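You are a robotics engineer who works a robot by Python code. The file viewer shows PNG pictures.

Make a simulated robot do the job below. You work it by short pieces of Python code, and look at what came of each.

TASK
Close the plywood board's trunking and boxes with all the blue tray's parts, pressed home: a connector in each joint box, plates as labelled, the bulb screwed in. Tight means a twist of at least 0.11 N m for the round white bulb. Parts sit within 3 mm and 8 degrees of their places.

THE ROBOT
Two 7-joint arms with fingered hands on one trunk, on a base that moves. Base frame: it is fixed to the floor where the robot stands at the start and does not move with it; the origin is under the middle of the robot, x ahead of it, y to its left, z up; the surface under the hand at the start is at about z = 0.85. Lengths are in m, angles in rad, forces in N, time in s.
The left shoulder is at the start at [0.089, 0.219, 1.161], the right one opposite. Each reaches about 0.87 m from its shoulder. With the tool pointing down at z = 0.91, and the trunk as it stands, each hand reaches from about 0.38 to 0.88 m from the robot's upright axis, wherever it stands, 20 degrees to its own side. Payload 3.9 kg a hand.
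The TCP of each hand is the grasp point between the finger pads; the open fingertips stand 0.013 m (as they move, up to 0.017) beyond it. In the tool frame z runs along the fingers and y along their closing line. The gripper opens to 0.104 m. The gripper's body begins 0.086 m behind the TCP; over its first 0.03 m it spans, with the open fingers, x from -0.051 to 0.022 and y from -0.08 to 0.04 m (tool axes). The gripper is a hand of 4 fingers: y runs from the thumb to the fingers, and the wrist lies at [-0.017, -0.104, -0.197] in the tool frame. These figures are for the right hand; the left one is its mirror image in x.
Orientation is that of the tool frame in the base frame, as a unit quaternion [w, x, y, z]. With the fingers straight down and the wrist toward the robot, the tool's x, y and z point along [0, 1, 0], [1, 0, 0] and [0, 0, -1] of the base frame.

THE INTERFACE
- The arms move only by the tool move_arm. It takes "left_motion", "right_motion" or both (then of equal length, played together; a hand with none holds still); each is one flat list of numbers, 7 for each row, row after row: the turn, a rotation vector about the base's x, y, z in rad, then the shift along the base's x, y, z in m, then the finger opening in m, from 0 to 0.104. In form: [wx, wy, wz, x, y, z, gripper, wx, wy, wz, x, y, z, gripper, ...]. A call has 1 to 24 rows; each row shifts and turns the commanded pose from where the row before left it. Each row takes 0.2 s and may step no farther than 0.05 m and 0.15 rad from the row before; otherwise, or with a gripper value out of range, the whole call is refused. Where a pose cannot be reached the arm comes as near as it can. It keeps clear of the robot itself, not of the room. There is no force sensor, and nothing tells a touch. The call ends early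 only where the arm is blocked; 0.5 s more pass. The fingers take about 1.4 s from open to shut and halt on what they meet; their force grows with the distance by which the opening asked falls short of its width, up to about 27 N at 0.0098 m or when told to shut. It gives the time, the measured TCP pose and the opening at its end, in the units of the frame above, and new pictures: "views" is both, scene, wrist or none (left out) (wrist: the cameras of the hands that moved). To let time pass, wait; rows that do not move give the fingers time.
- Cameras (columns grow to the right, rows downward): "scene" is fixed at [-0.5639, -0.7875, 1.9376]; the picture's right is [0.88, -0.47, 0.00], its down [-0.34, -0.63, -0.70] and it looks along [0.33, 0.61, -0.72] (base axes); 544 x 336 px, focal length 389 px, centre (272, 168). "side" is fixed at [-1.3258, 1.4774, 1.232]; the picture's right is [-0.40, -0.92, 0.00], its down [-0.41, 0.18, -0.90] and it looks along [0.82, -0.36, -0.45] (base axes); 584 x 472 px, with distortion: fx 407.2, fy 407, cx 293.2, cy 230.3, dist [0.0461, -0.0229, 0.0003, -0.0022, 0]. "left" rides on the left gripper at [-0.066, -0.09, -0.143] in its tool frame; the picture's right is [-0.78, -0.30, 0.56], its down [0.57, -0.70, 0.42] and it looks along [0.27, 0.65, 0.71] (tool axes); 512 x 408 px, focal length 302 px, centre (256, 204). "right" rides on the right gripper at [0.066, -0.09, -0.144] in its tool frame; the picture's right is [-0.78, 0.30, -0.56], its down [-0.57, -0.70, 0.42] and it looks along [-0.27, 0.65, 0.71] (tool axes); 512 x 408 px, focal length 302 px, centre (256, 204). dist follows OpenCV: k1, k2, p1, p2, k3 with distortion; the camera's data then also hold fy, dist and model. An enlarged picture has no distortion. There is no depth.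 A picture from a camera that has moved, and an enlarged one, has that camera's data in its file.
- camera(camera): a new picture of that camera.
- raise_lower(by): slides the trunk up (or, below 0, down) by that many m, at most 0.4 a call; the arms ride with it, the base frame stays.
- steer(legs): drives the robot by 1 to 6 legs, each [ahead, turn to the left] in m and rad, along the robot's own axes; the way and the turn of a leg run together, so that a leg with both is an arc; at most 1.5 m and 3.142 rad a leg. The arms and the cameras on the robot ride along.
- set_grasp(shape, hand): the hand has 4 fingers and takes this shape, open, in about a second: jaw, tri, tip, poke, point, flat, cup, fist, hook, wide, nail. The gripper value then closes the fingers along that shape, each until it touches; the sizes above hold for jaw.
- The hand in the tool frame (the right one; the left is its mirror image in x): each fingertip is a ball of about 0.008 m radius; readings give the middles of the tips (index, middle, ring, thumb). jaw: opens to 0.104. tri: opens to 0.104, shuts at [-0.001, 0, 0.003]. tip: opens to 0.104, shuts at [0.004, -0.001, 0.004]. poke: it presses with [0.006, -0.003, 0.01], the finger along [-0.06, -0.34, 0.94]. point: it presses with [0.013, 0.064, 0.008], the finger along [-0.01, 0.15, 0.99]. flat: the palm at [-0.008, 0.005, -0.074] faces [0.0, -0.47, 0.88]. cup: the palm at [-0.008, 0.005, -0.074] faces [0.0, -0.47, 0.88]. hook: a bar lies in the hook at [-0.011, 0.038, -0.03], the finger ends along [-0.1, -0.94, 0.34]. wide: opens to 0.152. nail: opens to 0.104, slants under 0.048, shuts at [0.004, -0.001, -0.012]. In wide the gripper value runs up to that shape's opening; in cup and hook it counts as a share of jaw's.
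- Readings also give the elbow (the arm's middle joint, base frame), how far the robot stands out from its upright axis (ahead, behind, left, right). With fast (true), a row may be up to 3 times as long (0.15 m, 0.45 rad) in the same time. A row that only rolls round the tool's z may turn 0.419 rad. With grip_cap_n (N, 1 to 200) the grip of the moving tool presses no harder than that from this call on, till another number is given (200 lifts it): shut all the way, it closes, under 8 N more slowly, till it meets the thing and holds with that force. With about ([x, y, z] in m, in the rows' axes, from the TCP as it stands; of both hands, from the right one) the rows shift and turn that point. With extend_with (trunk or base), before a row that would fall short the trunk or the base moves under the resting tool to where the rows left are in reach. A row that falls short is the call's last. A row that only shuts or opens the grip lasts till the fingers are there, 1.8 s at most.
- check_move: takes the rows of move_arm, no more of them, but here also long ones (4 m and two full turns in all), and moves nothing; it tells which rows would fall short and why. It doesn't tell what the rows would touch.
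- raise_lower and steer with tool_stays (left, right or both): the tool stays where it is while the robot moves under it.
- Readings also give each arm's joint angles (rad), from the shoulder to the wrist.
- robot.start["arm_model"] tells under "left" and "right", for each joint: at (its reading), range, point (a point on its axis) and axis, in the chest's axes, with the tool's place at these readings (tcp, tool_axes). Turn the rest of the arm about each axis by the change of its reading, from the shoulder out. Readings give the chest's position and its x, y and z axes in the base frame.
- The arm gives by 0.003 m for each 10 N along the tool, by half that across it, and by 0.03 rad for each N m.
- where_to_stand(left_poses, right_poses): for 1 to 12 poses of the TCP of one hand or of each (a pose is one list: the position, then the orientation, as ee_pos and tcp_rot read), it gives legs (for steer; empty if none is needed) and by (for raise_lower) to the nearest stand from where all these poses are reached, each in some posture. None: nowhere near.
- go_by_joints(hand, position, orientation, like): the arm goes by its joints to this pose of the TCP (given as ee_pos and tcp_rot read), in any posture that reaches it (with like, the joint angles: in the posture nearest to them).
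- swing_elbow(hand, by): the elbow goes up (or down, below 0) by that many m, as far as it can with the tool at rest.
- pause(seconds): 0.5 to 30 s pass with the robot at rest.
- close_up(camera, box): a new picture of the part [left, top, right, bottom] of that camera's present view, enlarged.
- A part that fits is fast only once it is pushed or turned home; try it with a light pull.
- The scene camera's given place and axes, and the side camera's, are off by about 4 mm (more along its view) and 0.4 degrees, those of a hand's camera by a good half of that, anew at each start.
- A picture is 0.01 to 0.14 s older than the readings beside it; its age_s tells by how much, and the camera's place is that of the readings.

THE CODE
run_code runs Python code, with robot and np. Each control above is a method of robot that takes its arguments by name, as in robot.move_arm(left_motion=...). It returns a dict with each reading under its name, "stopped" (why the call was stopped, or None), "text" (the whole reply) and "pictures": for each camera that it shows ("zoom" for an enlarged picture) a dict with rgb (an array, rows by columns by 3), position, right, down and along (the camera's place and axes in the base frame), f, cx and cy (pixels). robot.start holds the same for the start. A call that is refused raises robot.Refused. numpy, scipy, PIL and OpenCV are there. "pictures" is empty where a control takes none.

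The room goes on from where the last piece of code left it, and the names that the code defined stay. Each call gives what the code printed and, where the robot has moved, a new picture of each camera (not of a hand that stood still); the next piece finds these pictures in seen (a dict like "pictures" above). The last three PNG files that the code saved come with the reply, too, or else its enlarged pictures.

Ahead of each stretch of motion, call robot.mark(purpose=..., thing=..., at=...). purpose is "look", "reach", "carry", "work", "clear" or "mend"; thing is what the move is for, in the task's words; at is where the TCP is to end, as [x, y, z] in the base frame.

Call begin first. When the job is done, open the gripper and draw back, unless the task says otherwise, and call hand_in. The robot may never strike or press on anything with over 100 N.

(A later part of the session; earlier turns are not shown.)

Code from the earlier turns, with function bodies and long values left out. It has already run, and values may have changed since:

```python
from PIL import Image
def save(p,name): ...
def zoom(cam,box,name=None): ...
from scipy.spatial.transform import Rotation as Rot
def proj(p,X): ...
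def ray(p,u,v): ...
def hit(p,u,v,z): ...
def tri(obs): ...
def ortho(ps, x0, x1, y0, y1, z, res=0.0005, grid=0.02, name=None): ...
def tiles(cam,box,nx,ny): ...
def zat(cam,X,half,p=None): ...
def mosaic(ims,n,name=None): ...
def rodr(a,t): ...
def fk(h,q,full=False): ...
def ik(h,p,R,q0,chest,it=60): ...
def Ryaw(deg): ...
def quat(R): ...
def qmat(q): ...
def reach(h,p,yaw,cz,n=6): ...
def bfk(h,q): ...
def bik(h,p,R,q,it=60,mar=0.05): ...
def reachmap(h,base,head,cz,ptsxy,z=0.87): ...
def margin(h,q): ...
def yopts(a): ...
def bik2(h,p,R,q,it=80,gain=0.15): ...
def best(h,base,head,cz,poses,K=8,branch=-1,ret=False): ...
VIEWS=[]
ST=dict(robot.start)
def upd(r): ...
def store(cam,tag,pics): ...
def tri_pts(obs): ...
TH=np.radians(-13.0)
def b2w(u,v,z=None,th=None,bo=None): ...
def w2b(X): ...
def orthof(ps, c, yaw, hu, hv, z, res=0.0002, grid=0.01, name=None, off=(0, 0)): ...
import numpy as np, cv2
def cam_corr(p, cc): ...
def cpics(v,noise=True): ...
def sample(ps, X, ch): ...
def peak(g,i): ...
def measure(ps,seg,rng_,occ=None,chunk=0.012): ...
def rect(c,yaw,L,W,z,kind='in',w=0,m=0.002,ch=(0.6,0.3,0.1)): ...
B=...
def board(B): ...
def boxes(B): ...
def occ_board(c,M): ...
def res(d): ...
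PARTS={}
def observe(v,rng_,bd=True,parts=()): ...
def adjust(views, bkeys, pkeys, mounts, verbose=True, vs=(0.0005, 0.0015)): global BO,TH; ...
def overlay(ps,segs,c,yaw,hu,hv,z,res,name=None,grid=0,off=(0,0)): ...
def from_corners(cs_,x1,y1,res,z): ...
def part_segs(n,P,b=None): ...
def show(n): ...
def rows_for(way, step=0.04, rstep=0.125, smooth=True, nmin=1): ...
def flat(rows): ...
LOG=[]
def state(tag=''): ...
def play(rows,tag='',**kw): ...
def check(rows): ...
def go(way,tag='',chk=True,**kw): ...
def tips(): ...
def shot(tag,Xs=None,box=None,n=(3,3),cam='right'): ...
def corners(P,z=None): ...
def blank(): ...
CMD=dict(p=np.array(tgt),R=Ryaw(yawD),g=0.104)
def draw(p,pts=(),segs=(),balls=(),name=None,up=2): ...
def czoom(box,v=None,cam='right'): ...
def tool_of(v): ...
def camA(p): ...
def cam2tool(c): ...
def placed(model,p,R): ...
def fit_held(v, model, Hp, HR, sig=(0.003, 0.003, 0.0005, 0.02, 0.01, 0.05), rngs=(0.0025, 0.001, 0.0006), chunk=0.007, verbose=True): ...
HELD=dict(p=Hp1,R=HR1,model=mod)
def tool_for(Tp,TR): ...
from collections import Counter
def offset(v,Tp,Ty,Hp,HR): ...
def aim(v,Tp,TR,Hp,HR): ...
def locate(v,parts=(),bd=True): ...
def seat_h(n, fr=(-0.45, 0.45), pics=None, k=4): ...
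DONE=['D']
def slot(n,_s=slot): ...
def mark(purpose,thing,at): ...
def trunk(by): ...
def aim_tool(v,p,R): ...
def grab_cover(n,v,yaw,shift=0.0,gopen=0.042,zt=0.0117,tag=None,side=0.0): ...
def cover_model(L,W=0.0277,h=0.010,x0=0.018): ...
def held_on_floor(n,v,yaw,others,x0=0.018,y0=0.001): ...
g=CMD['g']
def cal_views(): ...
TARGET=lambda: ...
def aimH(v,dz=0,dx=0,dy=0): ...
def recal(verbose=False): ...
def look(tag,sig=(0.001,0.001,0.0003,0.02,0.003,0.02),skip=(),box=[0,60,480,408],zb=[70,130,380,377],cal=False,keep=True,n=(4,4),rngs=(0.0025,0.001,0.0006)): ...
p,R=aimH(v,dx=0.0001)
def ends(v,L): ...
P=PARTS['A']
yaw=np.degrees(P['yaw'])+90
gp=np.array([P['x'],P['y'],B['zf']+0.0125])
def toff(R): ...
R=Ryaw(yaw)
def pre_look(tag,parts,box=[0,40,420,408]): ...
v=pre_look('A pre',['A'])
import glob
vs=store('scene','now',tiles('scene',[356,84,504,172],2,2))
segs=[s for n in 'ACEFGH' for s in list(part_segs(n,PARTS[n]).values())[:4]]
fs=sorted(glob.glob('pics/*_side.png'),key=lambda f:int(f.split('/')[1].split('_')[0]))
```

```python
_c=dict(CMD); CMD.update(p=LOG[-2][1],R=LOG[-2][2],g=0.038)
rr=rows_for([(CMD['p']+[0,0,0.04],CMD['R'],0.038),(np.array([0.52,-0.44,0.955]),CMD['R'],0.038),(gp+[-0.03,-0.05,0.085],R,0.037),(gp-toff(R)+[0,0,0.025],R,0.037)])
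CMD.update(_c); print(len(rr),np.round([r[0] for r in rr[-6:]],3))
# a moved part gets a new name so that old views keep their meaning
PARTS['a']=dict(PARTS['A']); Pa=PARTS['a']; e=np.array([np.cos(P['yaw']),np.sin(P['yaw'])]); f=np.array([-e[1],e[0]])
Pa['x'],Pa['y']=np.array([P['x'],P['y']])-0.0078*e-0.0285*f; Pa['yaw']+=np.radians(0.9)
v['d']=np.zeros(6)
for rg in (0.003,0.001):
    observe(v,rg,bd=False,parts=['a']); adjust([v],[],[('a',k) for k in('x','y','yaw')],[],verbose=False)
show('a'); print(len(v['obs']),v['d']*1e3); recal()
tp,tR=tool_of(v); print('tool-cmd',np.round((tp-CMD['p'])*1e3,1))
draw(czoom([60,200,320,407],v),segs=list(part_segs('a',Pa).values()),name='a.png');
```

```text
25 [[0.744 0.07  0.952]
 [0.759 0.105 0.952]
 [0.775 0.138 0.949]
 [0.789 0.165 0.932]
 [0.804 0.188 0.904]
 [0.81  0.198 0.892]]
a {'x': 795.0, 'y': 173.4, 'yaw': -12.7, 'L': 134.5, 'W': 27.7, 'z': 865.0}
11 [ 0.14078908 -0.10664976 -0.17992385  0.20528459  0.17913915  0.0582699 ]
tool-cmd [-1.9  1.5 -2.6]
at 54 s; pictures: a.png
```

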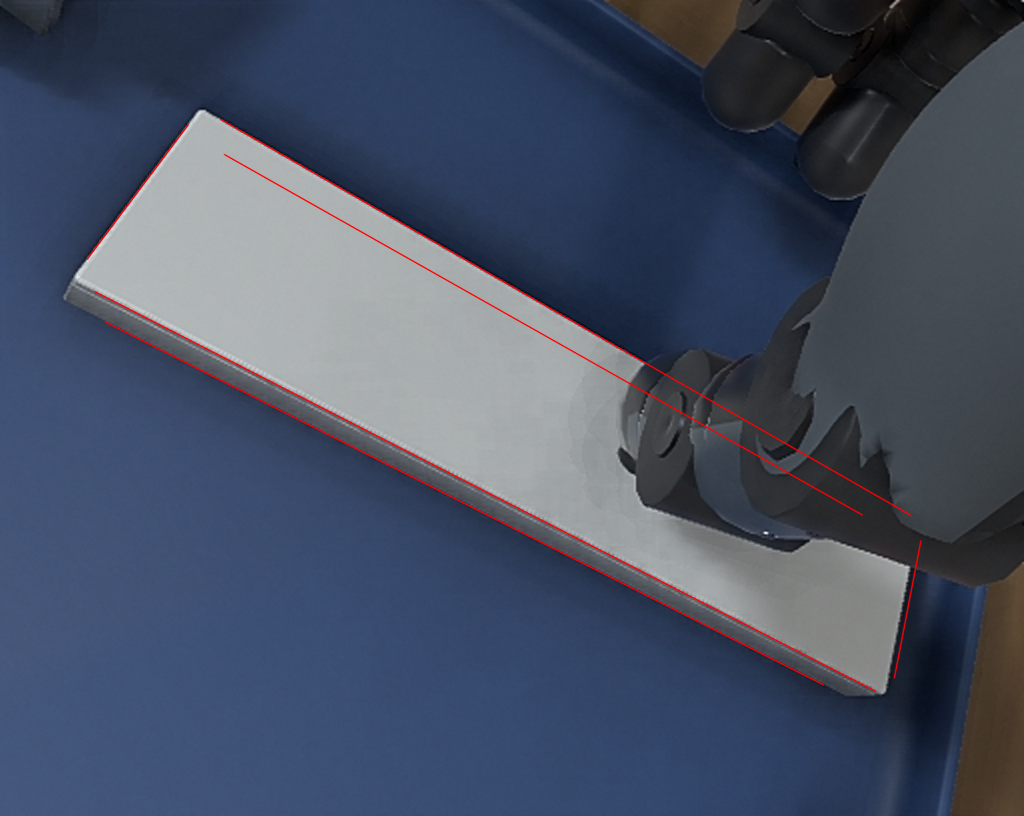

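```python
def observe2(v,rg,parts):
    ps=cpics(v);O=[]
    for n in parts:
        for k,s in part_segs(n,PARTS[n]).items():
            if '_b' in k:
                dd=ps[0]['position']-s[0]
                if -dd@s[4]<0.3*dd[2]: continue
            O+=[(k,)+o for o in measure(ps,s,rg,None,0.008)]
    v['obs']=O
for rg in (0.004,0.002,0.001):
    observe2(v,rg,['a']); adjust([v],[],[('a',k) for k in('x','y','yaw')],[],verbose=False,vs=(0.0015,0.002))
print(Counter(o[0] for o in v['obs']),v['d']*1e3); show('a')
tp,tR=tool_of(v); print('tool-cmd',np.round((tp-CMD['p'])*1e3,1))
draw(czoom([60,200,320,407],v),segs=list(part_segs('a',Pa).values()),name='a.png');
```

```text
Counter({'a_3': 16, 'a_2': 10, 'a_0': 3, 'a_1': 3}) [ 0.81326842 -0.60444718 -0.9857652  -1.1828608   0.68139262 -1.32205462]
a {'x': 795.2, 'y': 173.6, 'yaw': -12.7, 'L': 134.5, 'W': 27.7, 'z': 865.0}
tool-cmd [-1.8  1.2 -1.4]
at 54 s; pictures: a.png
```

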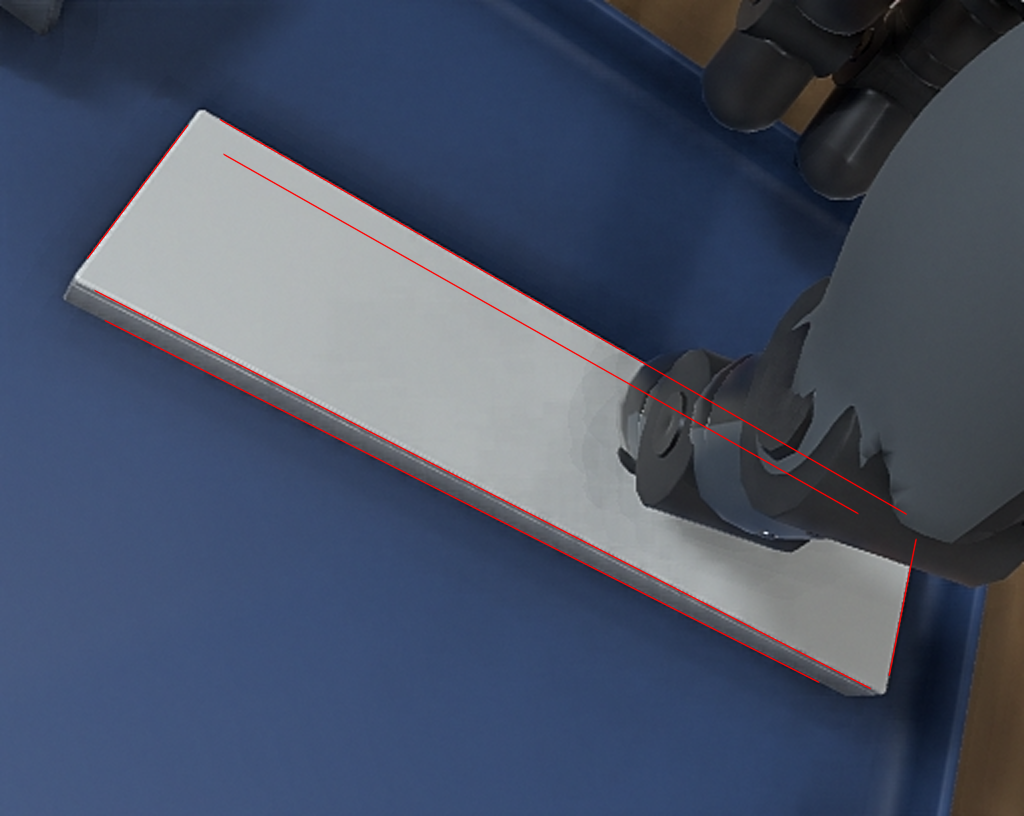

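```python
adjust.__defaults__=(True,(0.0007,0.0015))
def grab_cover(n,v,yaw,shift=0.0,gopen=0.042,zt=0.0117,side=-0.001,tag=None):
    P=PARTS[n]; R0=Ryaw(yaw)
    p,R=aim_tool(v,np.array([P['x'],P['y'],B['zf']+zt])+R0[:,0]*shift+R0[:,1]*side,R0)
    rows=rows_for([(p+[0,0,0.018],R,gopen),(p,R,gopen)],step=0.014)+[(p,R,0.018)]
    play(rows,'grip'); print(ST['right_fingertips'])
    return shot(n+' grip',box=[0,60,420,408],n=(4,4))
yaw=np.degrees(Pa['yaw'])+90
mark('reach','trunking cover (135 mm)',[Pa['x'],Pa['y'],0.866])
v=grab_cover('a',v,yaw)
PARTS['A']['L']=Pa['L']
held_on_floor('a',v,yaw,[])
```

```text
grip t=56.3 tcp [796.6 172.  866.5] err mm [-0.1  0.7 -0.8] mrad [-1. -2. -2.] gap 28.5 cz 1.276 q [ 0.65  0.74 -0.15  0.78  1.22 -1.06 -0.89] 
[[0.0092, 0.0203, 0.0026], [-0.0109, 0.0205, 0.0033], [-0.0295, -0.0068, -0.0549], [0.0007, -0.0181, 0.0022]]
before [0.3 0.5 1.8]
held: pos [1.27 1.3  2.19] rot deg [ 0.45 -0.15  1.59] n [6 7 3 7] med 0.04 sd [0.1 0.2 0.2 2.5 1.9 2.3]
at 56 s; pictures: scene, right, side, a.png
```

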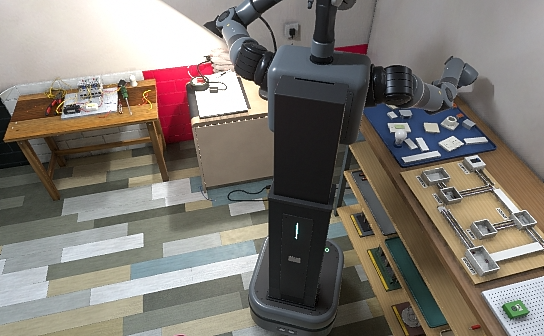

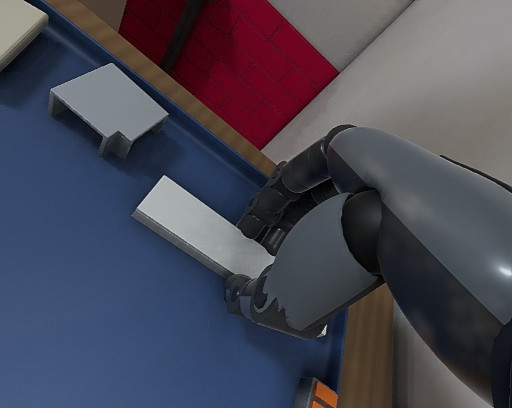

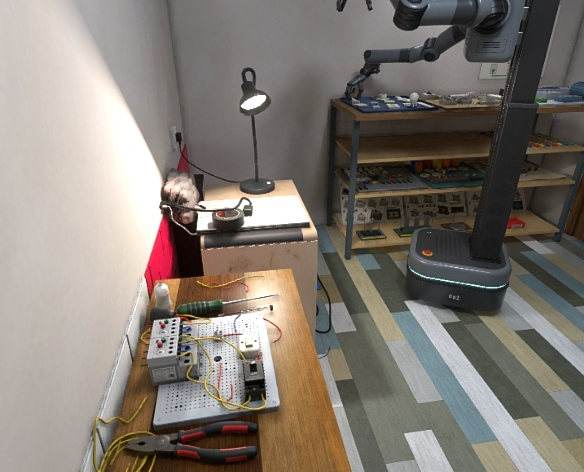

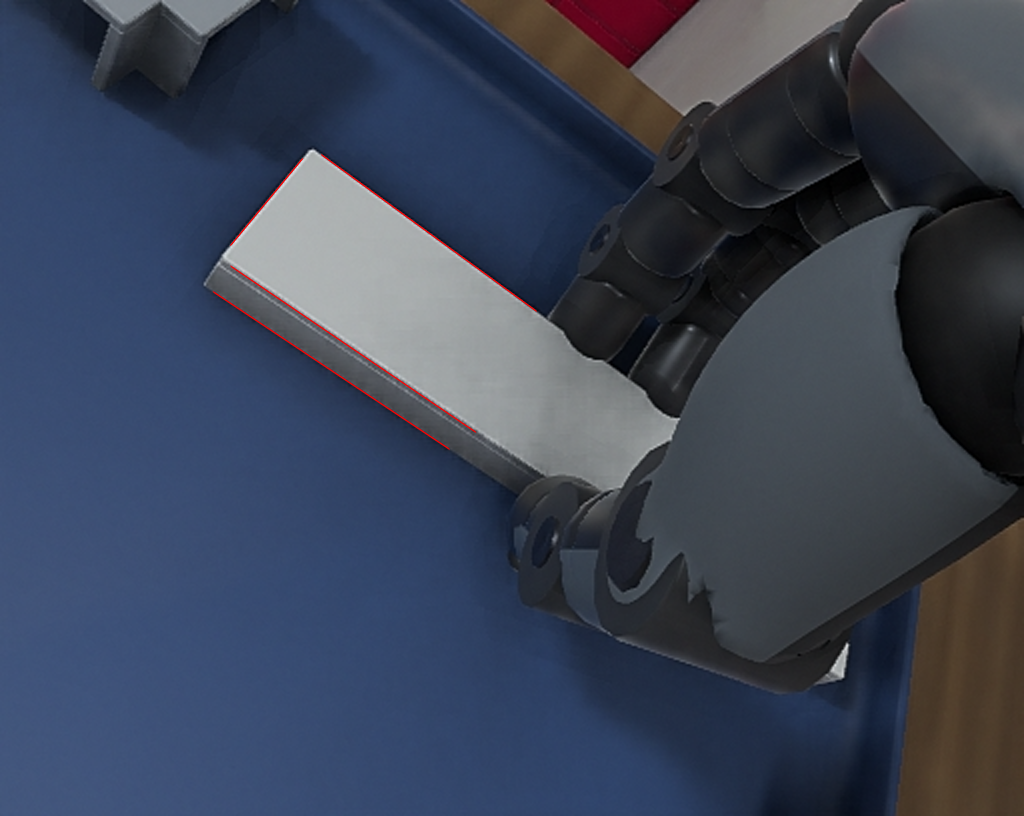

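```python
def slot(n):
    g=0.0138;h=0.028
    e={'F':((B['uT'],g),(B['uT'],g+0.0774)),'D':((B['uT'],-g),(B['uT'],B['vJ2']+h)),'G':((B['uT'],B['vJ2']-h),(B['uT'],B['vC']+g)),'B':((B['uT']-g,B['vC']),(B['uS']+h,B['vC'])),
        'H':((B['uS'],B['vC']+.042+.1593),(B['uS'],B['vC']+.042)),'A':((B['uT']-g,0),(h,0)),'E':((0,h),(0,B['vSw']-h)),'C':((B['uT']-h,B['vJ2']),(B['uL']+h,B['vJ2']))}[n]
    m=np.mean(e,0); along_v=e[0][0]==e[1][0]
    return b2w(m[0],m[1],B['zt']+0.0026),np.degrees(TH)+(0 if along_v else 90),np.linalg.norm(np.subtract(*e))
def carry(thing,up=0.025,zc=0.95,via=None,settle=True):
    if settle: HELD['R']=Rot.from_rotvec([0.026,0,0]).as_matrix()@HELD['R']; HELD['p']=HELD['p']+[0,-0.0009,0]
    Tp,Ty=TARGET()[:2]; p,R=tool_for(Tp+[0,0,up],Ryaw(Ty)); p=p-toff(R)+[0,0,0.0008]; g=CMD['g']
    mark('carry',thing,p-[0,0,up])
    a=CMD['p']; d=(p-a)*[1,1,0]; d/=np.linalg.norm(d)
    way=[(a+[0,0,0.03],CMD['R'],g),(np.r_[a[:2]+d[:2]*0.06,zc],CMD['R'],g)]+(via or [])+[(np.r_[p[:2]-d[:2]*0.04,max(zc-0.005,p[2]+0.03)],R,g),(p,R,g)]
    for st in (0.04,0.043,0.046):
        rows=rows_for(way,step=st,rstep=0.125*st/0.04)
        if len(rows)<=24: break
    t=check(rows+[(p-[0,0,up+0.015],R,g)])
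    if 'short' in t: print(t); raise RuntimeError('short')
    return play(rows,'hover')
TARGET=lambda: slot('A'); print(slot('A'),Pa['L'])
carry('trunking cover (135 mm)')
v=look('A hover',skip=['tA'],cal=True); print(Counter(o[0] for o in v['obs']))
```

```text
(array([ 0.51095075, -0.31231825,  0.88033932]), np.float64(76.66604399671566), np.float64(0.13529860165583413)) 0.13451451393351288
hover t=60.8 tcp [ 512.3 -312.3  909.5] err mm [-1.   2.5  1.2] mrad [-2.  1. -1.] gap 24.9 cz 1.277 q [-0.91  0.51  0.98  1.85  1.69 -1.49 -1.36] 
located with 20 edges, view noise [-0.2 -0.4  0.4  1.2 -0.4  0.4]
mount [ 1.   2.   0.7 -1.2 -0.7  0.2] view [-0.2 -0.3  0.4  1.1 -0.4  0.4]
held: pos [0.92 0.28 2.33] rot deg [ 1.58 -0.18  1.4 ] n [7 2 3 7] med 0.01 sd [0.1 0.2 0.2 6.2 2.9 2.8]
part - seat (x along, y across, up) mm [ 1.28  1.2  26.45] turn deg [-0.35 -0.02  0.18]  tool-cmd [-2.4  3.4  0.5] [-0.2 -0.1 -0.1]
Counter({'Sw2': 4, 'Sw3': 4, 'J11': 2, 'J12': 2, 'J13': 2, 'Sw0': 2, 'Sw1': 2, 'tE0': 1, 'tE1': 1})
at 61 s; pictures: scene, right, side, a.png
```

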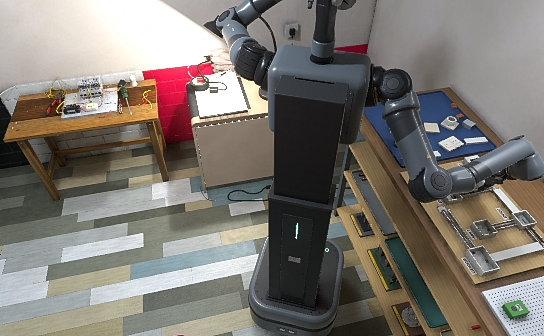

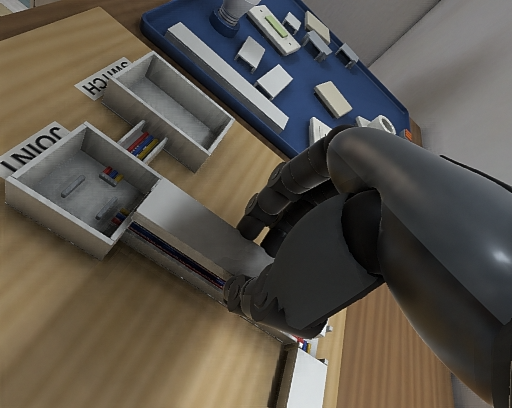

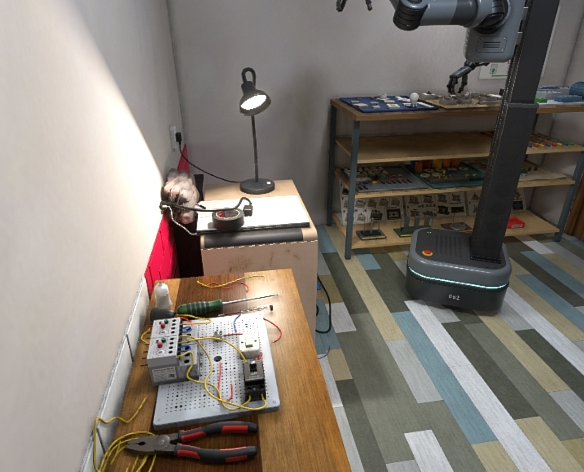

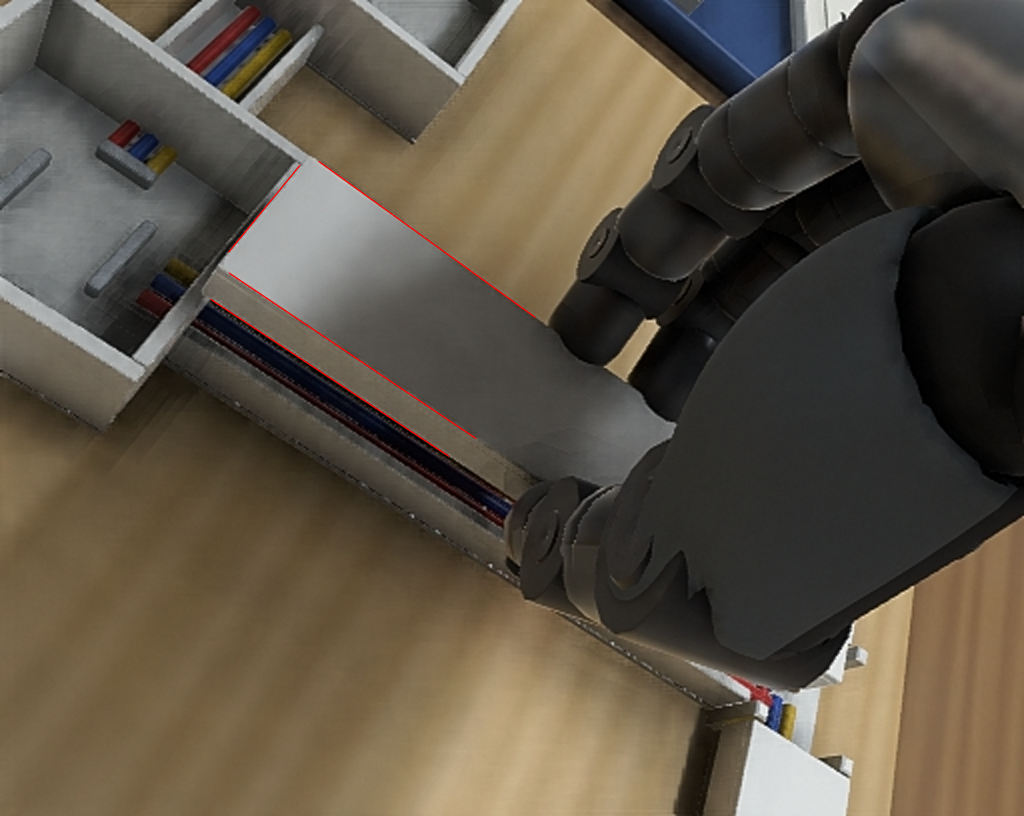

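```python
g=CMD['g']
def lower(v,dx=0,z0=0.0225,z1=0.0115,tag='low'):
    p,R=aimH(v,dx=dx); g=CMD['g']
    play([(p+[0,0,z],R,g) for z in (z0+0.001,z0-0.002,(z0+z1)/2-0.002,z1)],tag); return p,R
p,R=lower(v,dx=-0.0007)
v=look('A low',skip=['tA'],cal=True)
```

```text
low t=62.1 tcp [ 513.4 -315.3  894.5] err mm [-1.5  1.1  1.2] mrad [-2.  2.  2.] gap 24.9 cz 1.277 q [-0.89  0.51  0.95  1.81  1.67 -1.48 -1.39] 
located with 22 edges, view noise [-0.5 -0.2 -0.4 -0.8 -1.1  0. ]
mount [ 1.   1.9  0.7 -1.3 -0.9  0.2] view [-0.4 -0.2 -0.3 -0.8 -1.  -0.1]
held: pos [2.21 0.37 2.38] rot deg [ 1.57 -0.16  1.38] n [7 3 2 7] med 0.01 sd [0.1 0.2 0.2 5.4 2.8 2.8]
part - seat (x along, y across, up) mm [ 0.44 -1.1  10.69] turn deg [0.07 0.25 0.22]  tool-cmd [-2.4  2.3 -0.3] [-0.7  4.2  3.3]
at 62 s; pictures: scene, right, side, a.png
```

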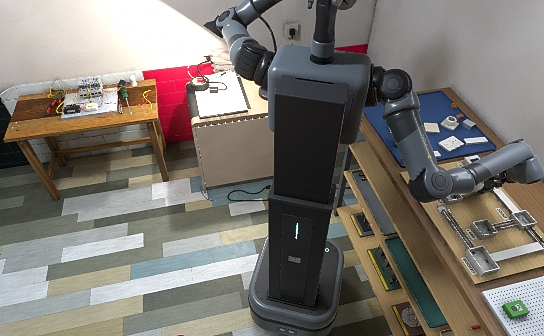

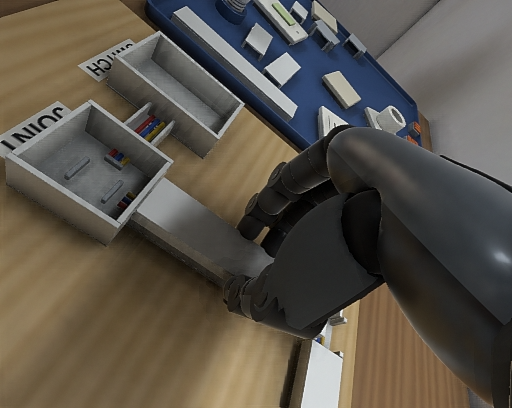

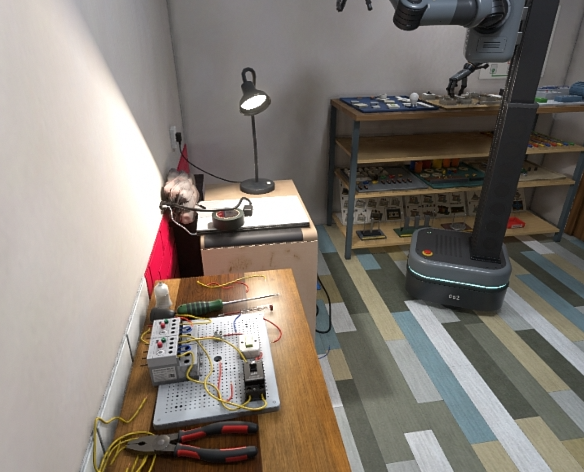

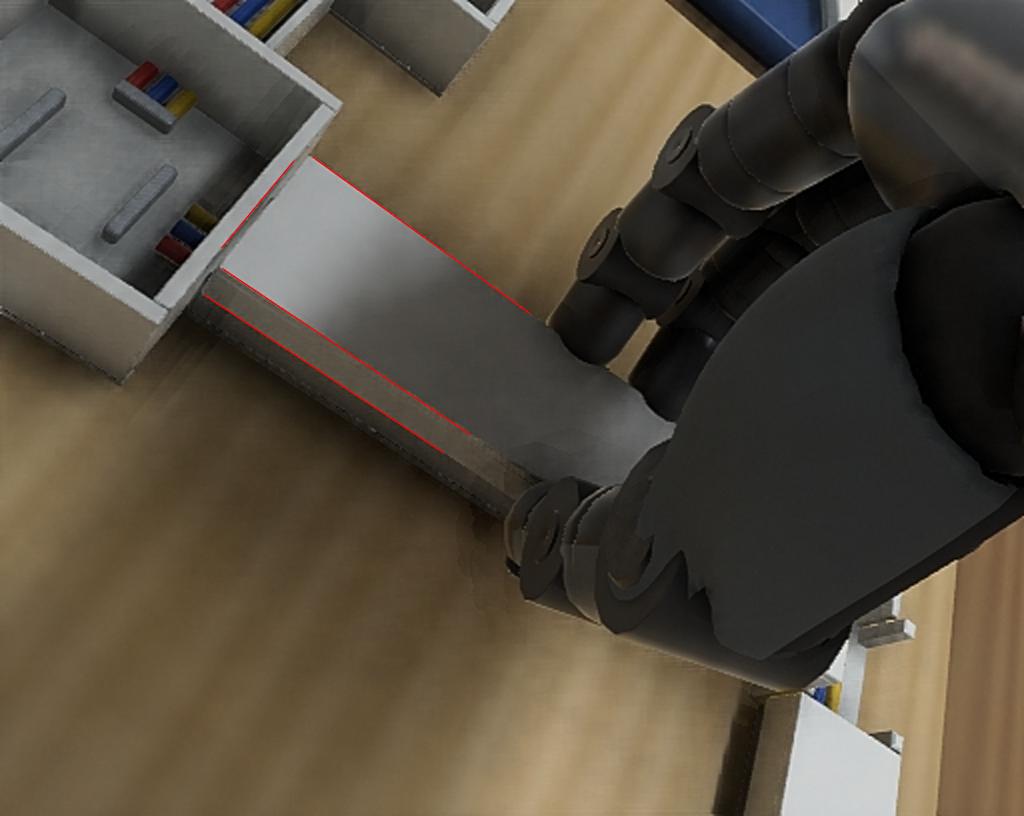

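```python
for x in VIEWS[-6:]: print(x['tag'],np.round(np.ptp([q['position'] for q in x['pics']],axis=0)*1e3,2))
def drop_end(x=None):
    HELD['model']=[s for i,s in enumerate(HELD['model']) if i!=2]
    if x is not None: HELD['p'][0]=x
drop_end(0.00092)
offset(v,*TARGET()[:2],HELD['p'],HELD['R'])
p,R=aimH(v,dx=-0.0002,dy=-0.0001)
mark('work','trunking cover (135 mm)',p)
def slip_on(p,R,z1=0.002):
    g=CMD['g']; play([(p+[0,0,z],R,g) for z in (0.0105,0.009,0.006,z1)],'in')
slip_on(p,R)
NOX=(0.0003,0.001,0.002,0.04,0.04,0.02)
v=look('A in',skip=['tA'],sig=NOX,keep=False)
```

```text
B press [0. 0. 0.]
B pull [0. 0. 0.]
A pre [0. 0. 0.]
a grip [0. 0. 0.]
A hover [0. 0. 0.]
A low [0. 0. 0.]
part - seat (x along, y across, up) mm [-0.85 -1.07 10.68] turn deg [0.07 0.25 0.22]  tool-cmd [-2.4  2.3 -0.3] [-0.7  4.2  3.3]
in t=63.4 tcp [ 513.  -314.9  884.6] err mm [-1.5  0.4 -0. ] mrad [-2.  5. -3.] gap 25.0 cz 1.277 q [-0.88  0.51  0.94  1.8   1.65 -1.46 -1.39] 
located with 21 edges, view noise [-1.1  0.4  0.1 -1.1 -1.   0.3]
held: pos [0.92 0.32 2.42] rot deg [ 0.21 -1.16  1.33] n [7 4 7] med 0.03 sd [ 0.3  0.4  0.7  7.1 14.6  8.4]
part - seat (x along, y across, up) mm [-0.78 -0.29  2.49] turn deg [-1.27 -0.8  -0.24]  tool-cmd [-1.9  2.   0.2] [-1.5  7.6 -1.4]
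at 63 s; pictures: scene, right, side, a.png
```

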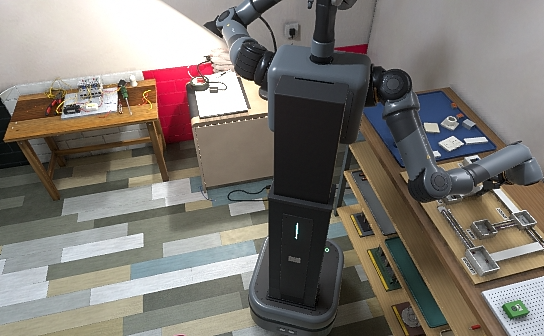

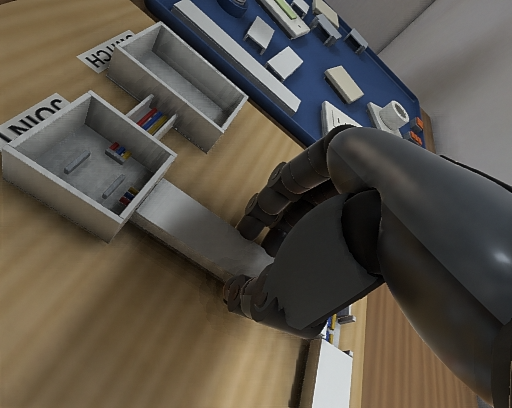

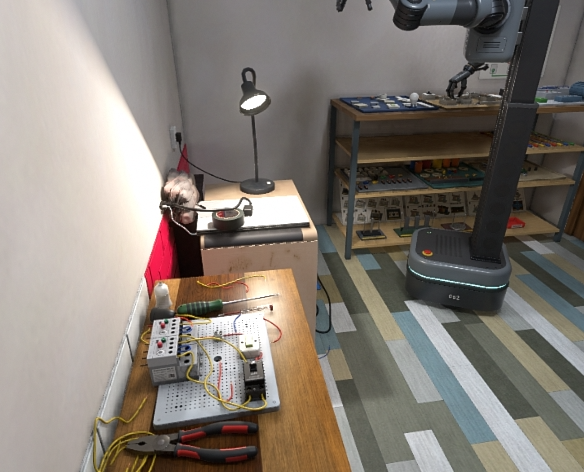

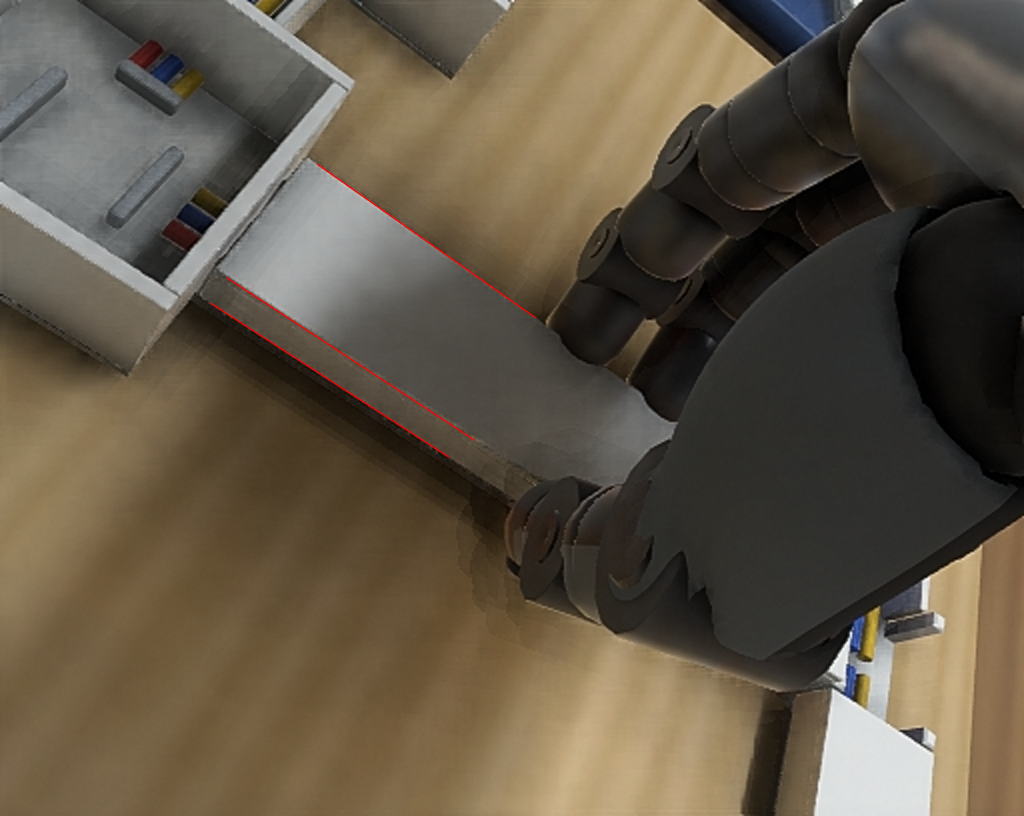

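```python
def press_pull(p,R,depth=0.015,pull=0.002):
    g=CMD['g']; zs=list(np.arange(-0.002,-depth,-0.0045))+[-depth,-depth,-depth,-depth/2.5,pull]
    play([(p+[0,0,z],R,g) for z in zs],'press+pull')
p=p+R[:,0]*0.0004
press_pull(p,R)
v=look('A pull',skip=['tA'],sig=NOX,keep=True); ends(v,0.134); seat_h('A',(0.1,0.35),k=2);
```

```text
press+pull t=65.4 tcp [ 512.8 -314.4  884.6] err mm [-1.3  0.8 -0. ] mrad [-2.  3. -3.] gap 24.8 cz 1.276 q [-0.88  0.5   0.94  1.81  1.65 -1.46 -1.39] 
located with 21 edges, view noise [ 0.3  0.3  0.2 -0.2  0.   0.2]
held: pos [0.92 0.25 1.54] rot deg [ 1.1  -1.12  1.18] n [7 4 6] med 0.02 sd [ 0.3  0.4  0.7  6.5 14.7  8.8]
part - seat (x along, y across, up) mm [-0.51  0.22  2.17] turn deg [-0.45 -0.95 -0.17]  tool-cmd [-1.6  2.6 -1. ] [-1.   4.5 -2.8]
end heights (+x,-x) [np.float64(1.06), np.float64(3.27)]
seat A [[nan, nan], [nan, nan]]
at 65 s; pictures: scene, side, a.png
```

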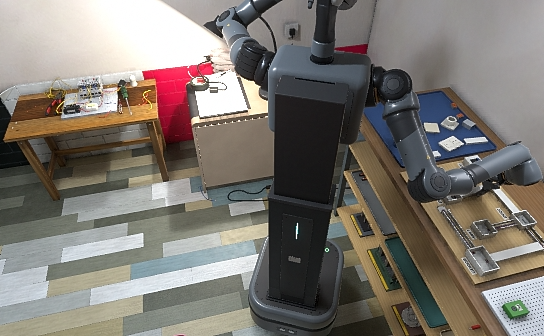

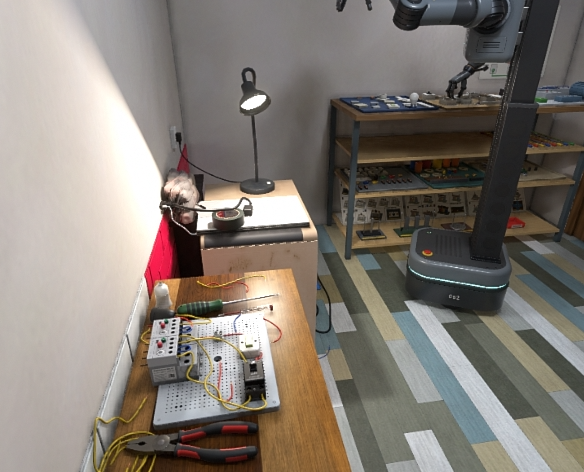

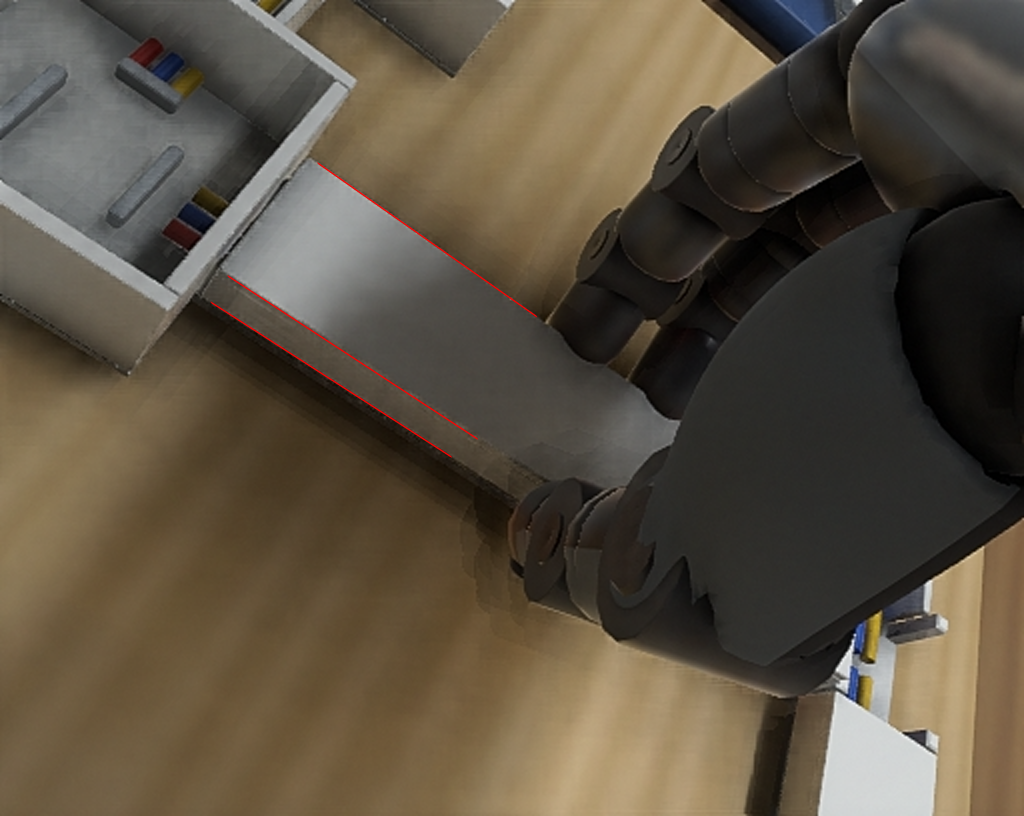

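```python
play([(p+[0,0,z],R,g) for z in (-0.003,-0.008,-0.013,-0.017)],'press')
HELD['p']=HELD['p']+[0,0,-0.003]; HELD['R']=Rot.from_rotvec([0.01,0.015,0]).as_matrix()@HELD['R']
v=look('A press',skip=['tA'],sig=NOX,keep=True); ends(v,0.134)
save(zoom('right',[290,300,390,380]),'b.png')
```

```text
press t=66.7 tcp [ 512.4 -313.7  878.3] err mm [-1.7  1.5 12.7] mrad [-3. -7. -1.] gap 25.9 cz 1.277 q [-0.86  0.5   0.92  1.78  1.64 -1.45 -1.42] 
located with 21 edges, view noise [-0.4 -0.   0.8 -0.3 -0.5 -0.1]
held: pos [ 0.92  0.07 -2.67] rot deg [2.04 0.29 1.26] n [7 5 7] med 0.01 sd [ 0.3  0.4  0.6  5.7 14.   8.7]
part - seat (x along, y across, up) mm [ 0.01 -0.06  0.1 ] turn deg [ 0.56 -0.19 -0.05]  tool-cmd [-2.1  2.7 11.8] [-4.7 -6.3  0.2]
end heights (+x,-x) [np.float64(-0.12), np.float64(0.33)]
at 67 s; pictures: scene, right, left, side, a.png, b.png
```

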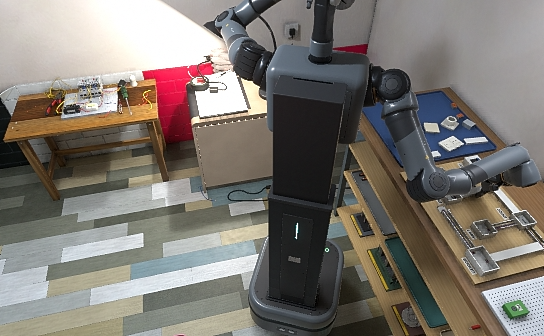

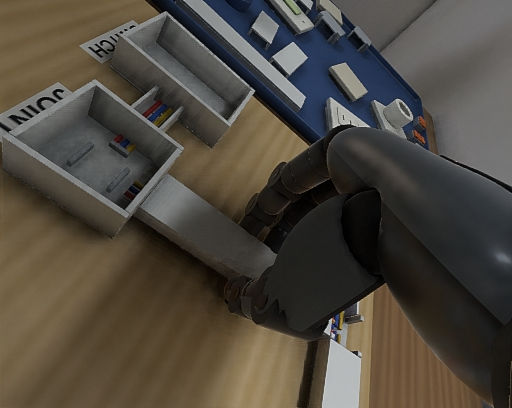

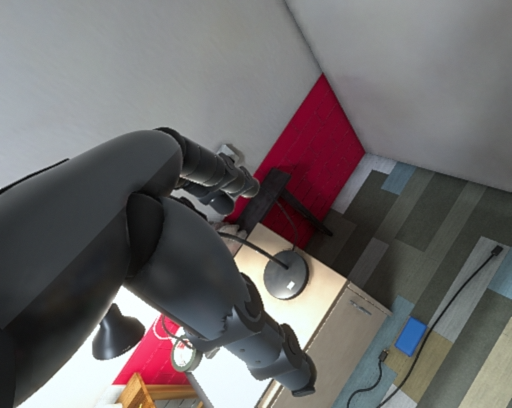

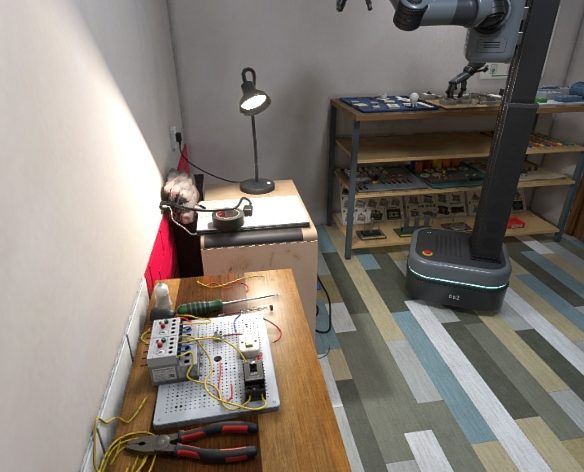

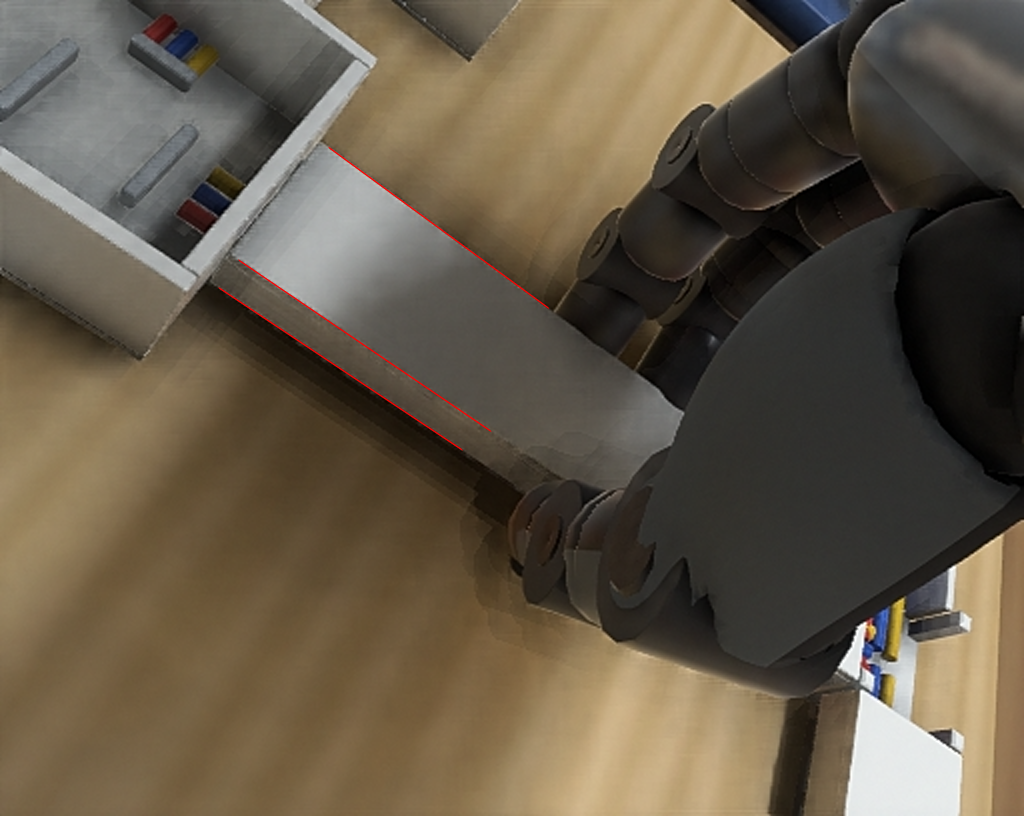

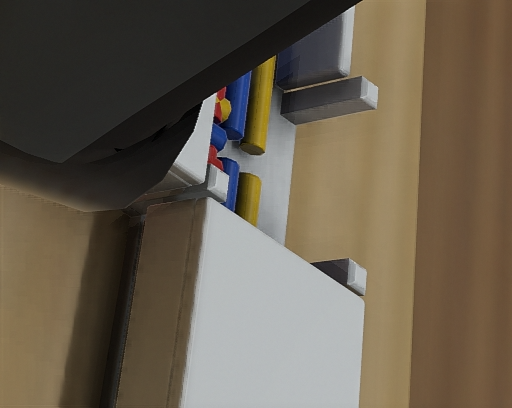

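```python
def pull(p,R,z=0.0015,back=0.003):
    g=CMD['g']; play([(p+[0,0,-0.007],R,g),(p+[0,0,z],R,g)],'pull'); HELD['p']=HELD['p']+[0,0,back]
pull(p,R,0.001)
v=look('A pull2',skip=['tA'],sig=NOX,keep=True); ends(v,0.134)
```

```text
pull t=67.6 tcp [ 512.3 -314.3  881.1] err mm [-1.8  0.9 -2.5] mrad [ 2.  2. -1.] gap 24.7 cz 1.276 q [-0.87  0.5   0.94  1.8   1.65 -1.46 -1.4 ] 
located with 21 edges, view noise [-0.   0.7 -0.1  0.5  0.3 -0.1]
held: pos [0.92 0.84 0.85] rot deg [ 1.49 -0.69  1.45] n [7 3 7] med 0.01 sd [ 0.3  0.4  0.7  8.1 14.6  9. ]
part - seat (x along, y across, up) mm [-0.12 -0.13 -0.05] turn deg [-0.25 -0.49 -0.34]  tool-cmd [-2.2  1.8 -2.9] [ 2.3  4.2 -1.3]
end heights (+x,-x) [np.float64(-0.62), np.float64(0.52)]
at 68 s; pictures: scene, right, left, side, a.png
```

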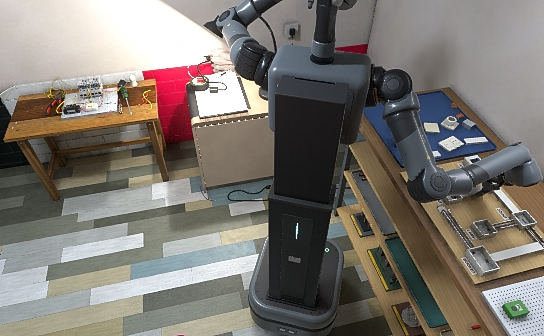

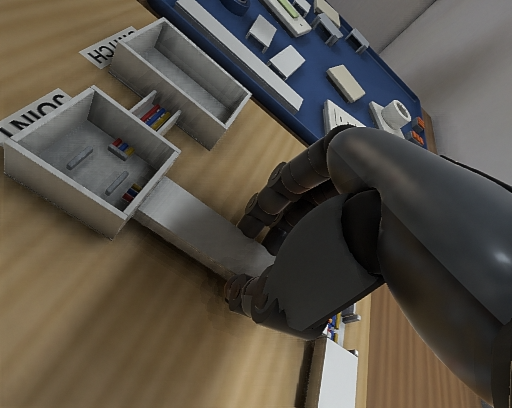

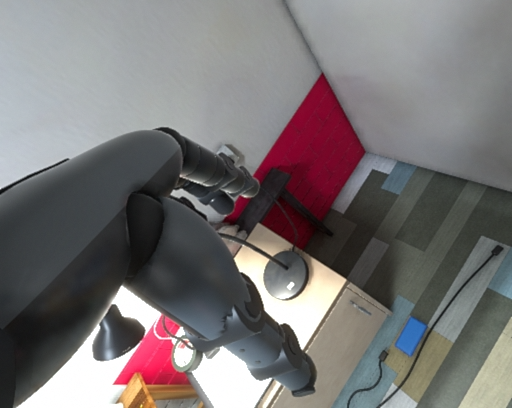

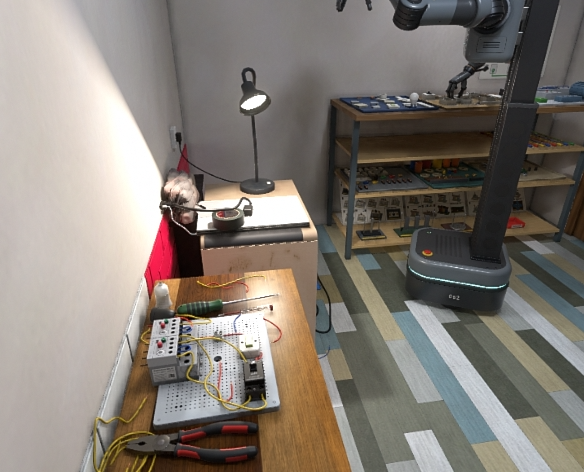

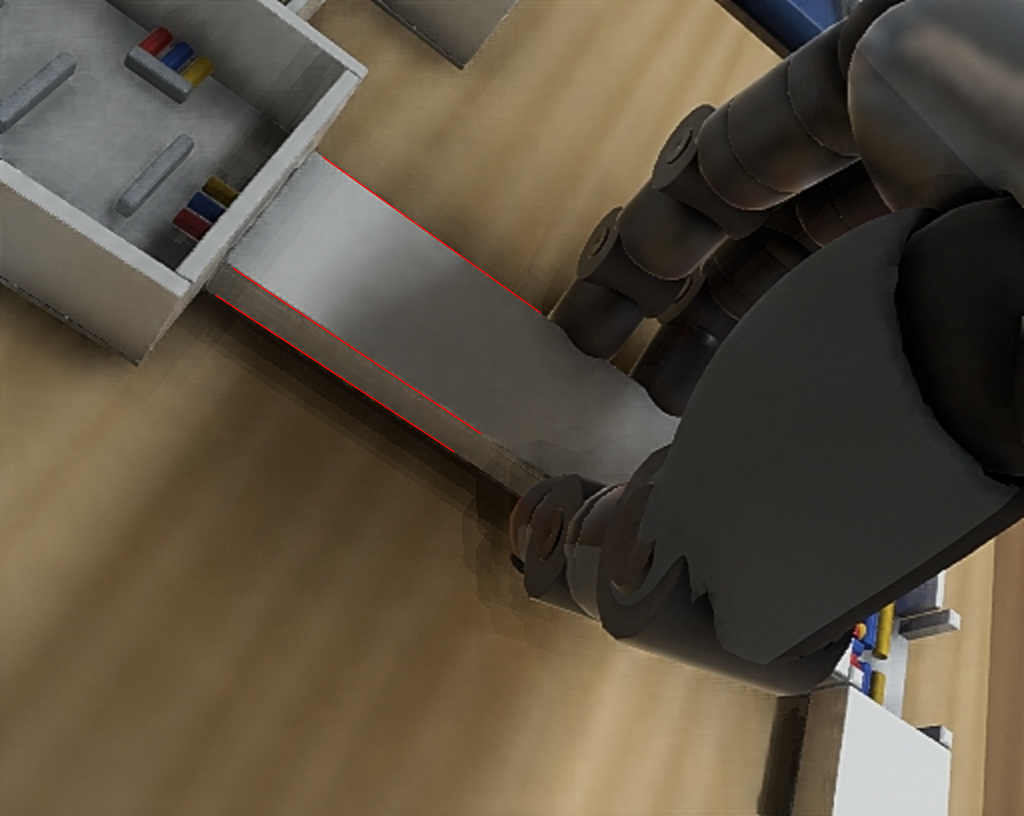

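```python
DONE.append('A')
def reach_to(thing,prev,gp,R,gopen=0.042,grel=0.038,up=0.028,zc=0.95,shape=None,rise=0.04,via=None):
    mark('clear',prev,CMD['p']+[0,0,rise])
    play([(CMD['p'],CMD['R'],grel)],'open')
    mark('reach',thing,gp)
    a=CMD['p']; p=gp-toff(R)+[0,0,up]; d=(p-a)*[1,1,0]; d/=np.linalg.norm(d)
    way=[(a+[0,0,rise],CMD['R'],grel),(np.r_[a[:2]+d[:2]*0.05,max(zc,a[2]+rise+0.01)],CMD['R'],grel)]+(via or [])+[(np.r_[p[:2]-d[:2]*0.035,max(zc-0.005,p[2]+0.035)],R,gopen),(p,R,gopen)]
    for st in (0.04,0.043,0.046):
        rows=rows_for(way,step=st,rstep=0.125*st/0.04)
        if len(rows)<=24: break
    t=check(rows+[(p-[0,0,up],R,gopen)])
    if 'short' in t: print(t); raise RuntimeError('short')
    return play(rows,'pre')
def pre_cover(n,others=()):
    v=shot(n+' pre',box=[0,60,420,408],n=(4,4))
    for rg in (0.004,0.002,0.001):
        observe2(v,rg,[n]+list(others)); adjust([v],[],[],[],verbose=False)
    tp,tR=tool_of(v); print(Counter(o[0] for o in v['obs']),np.round(v['d']*1e3,1),'tool-cmd',np.round((tp-CMD['p'])*1e3,1))
    draw(czoom([100,170,380,393],v),segs=list(part_segs(n,PARTS[n]).values())[:4],name='a.png'); return v
P=PARTS['C']; yaw=np.degrees(P['yaw'])+90; gp=np.array([P['x'],P['y'],B['zf']+0.0125])
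reach_to('trunking cover (94 mm)','trunking cover (135 mm)',gp,Ryaw(yaw))
v=pre_cover('C'); show('C'); seat_h('A',(-0.4,0.2),k=4); seat_h('B',(-0.4,0.3),k=4);
```

```text
open t=68.9 tcp [ 513.1 -315.3  884.2] err mm [-1.  -0.1  0.6] mrad [-1.  1. -1.] gap 38.0 cz 1.276 q [-0.88  0.5   0.94  1.8   1.65 -1.47 -1.4 ] 
pre t=71.6 tcp [ 749.5 -110.6  895.2] err mm [-2.9  2.2  0.9] mrad [ 2. -2. -3.] gap 40.9 cz 1.275 q [-0.15  0.9   0.46  1.38  1.37 -1.25 -0.92] 
Counter({'C_2': 9, 'C_3': 7, 'C_b3': 6, 'C_1': 3, 'C_0': 1}) [-0.7  0.5  0.4 -0.3 -0.9 -0.2] tool-cmd [-2.3  3.1  0.4]
C {'x': 751.5, 'y': -110.8, 'yaw': -20.4, 'L': 93.9, 'W': 27.7, 'z': 865.0}
seat A [[-0.23, -0.04], [-0.31, -0.02], [-0.29, -0.07], [-0.3, -0.16]]
seat B [[0.25, 0.97], [-0.01, 0.62], [-0.32, 0.23], [-0.65, -0.11]]
at 72 s; pictures: scene, right, side, a.png
```

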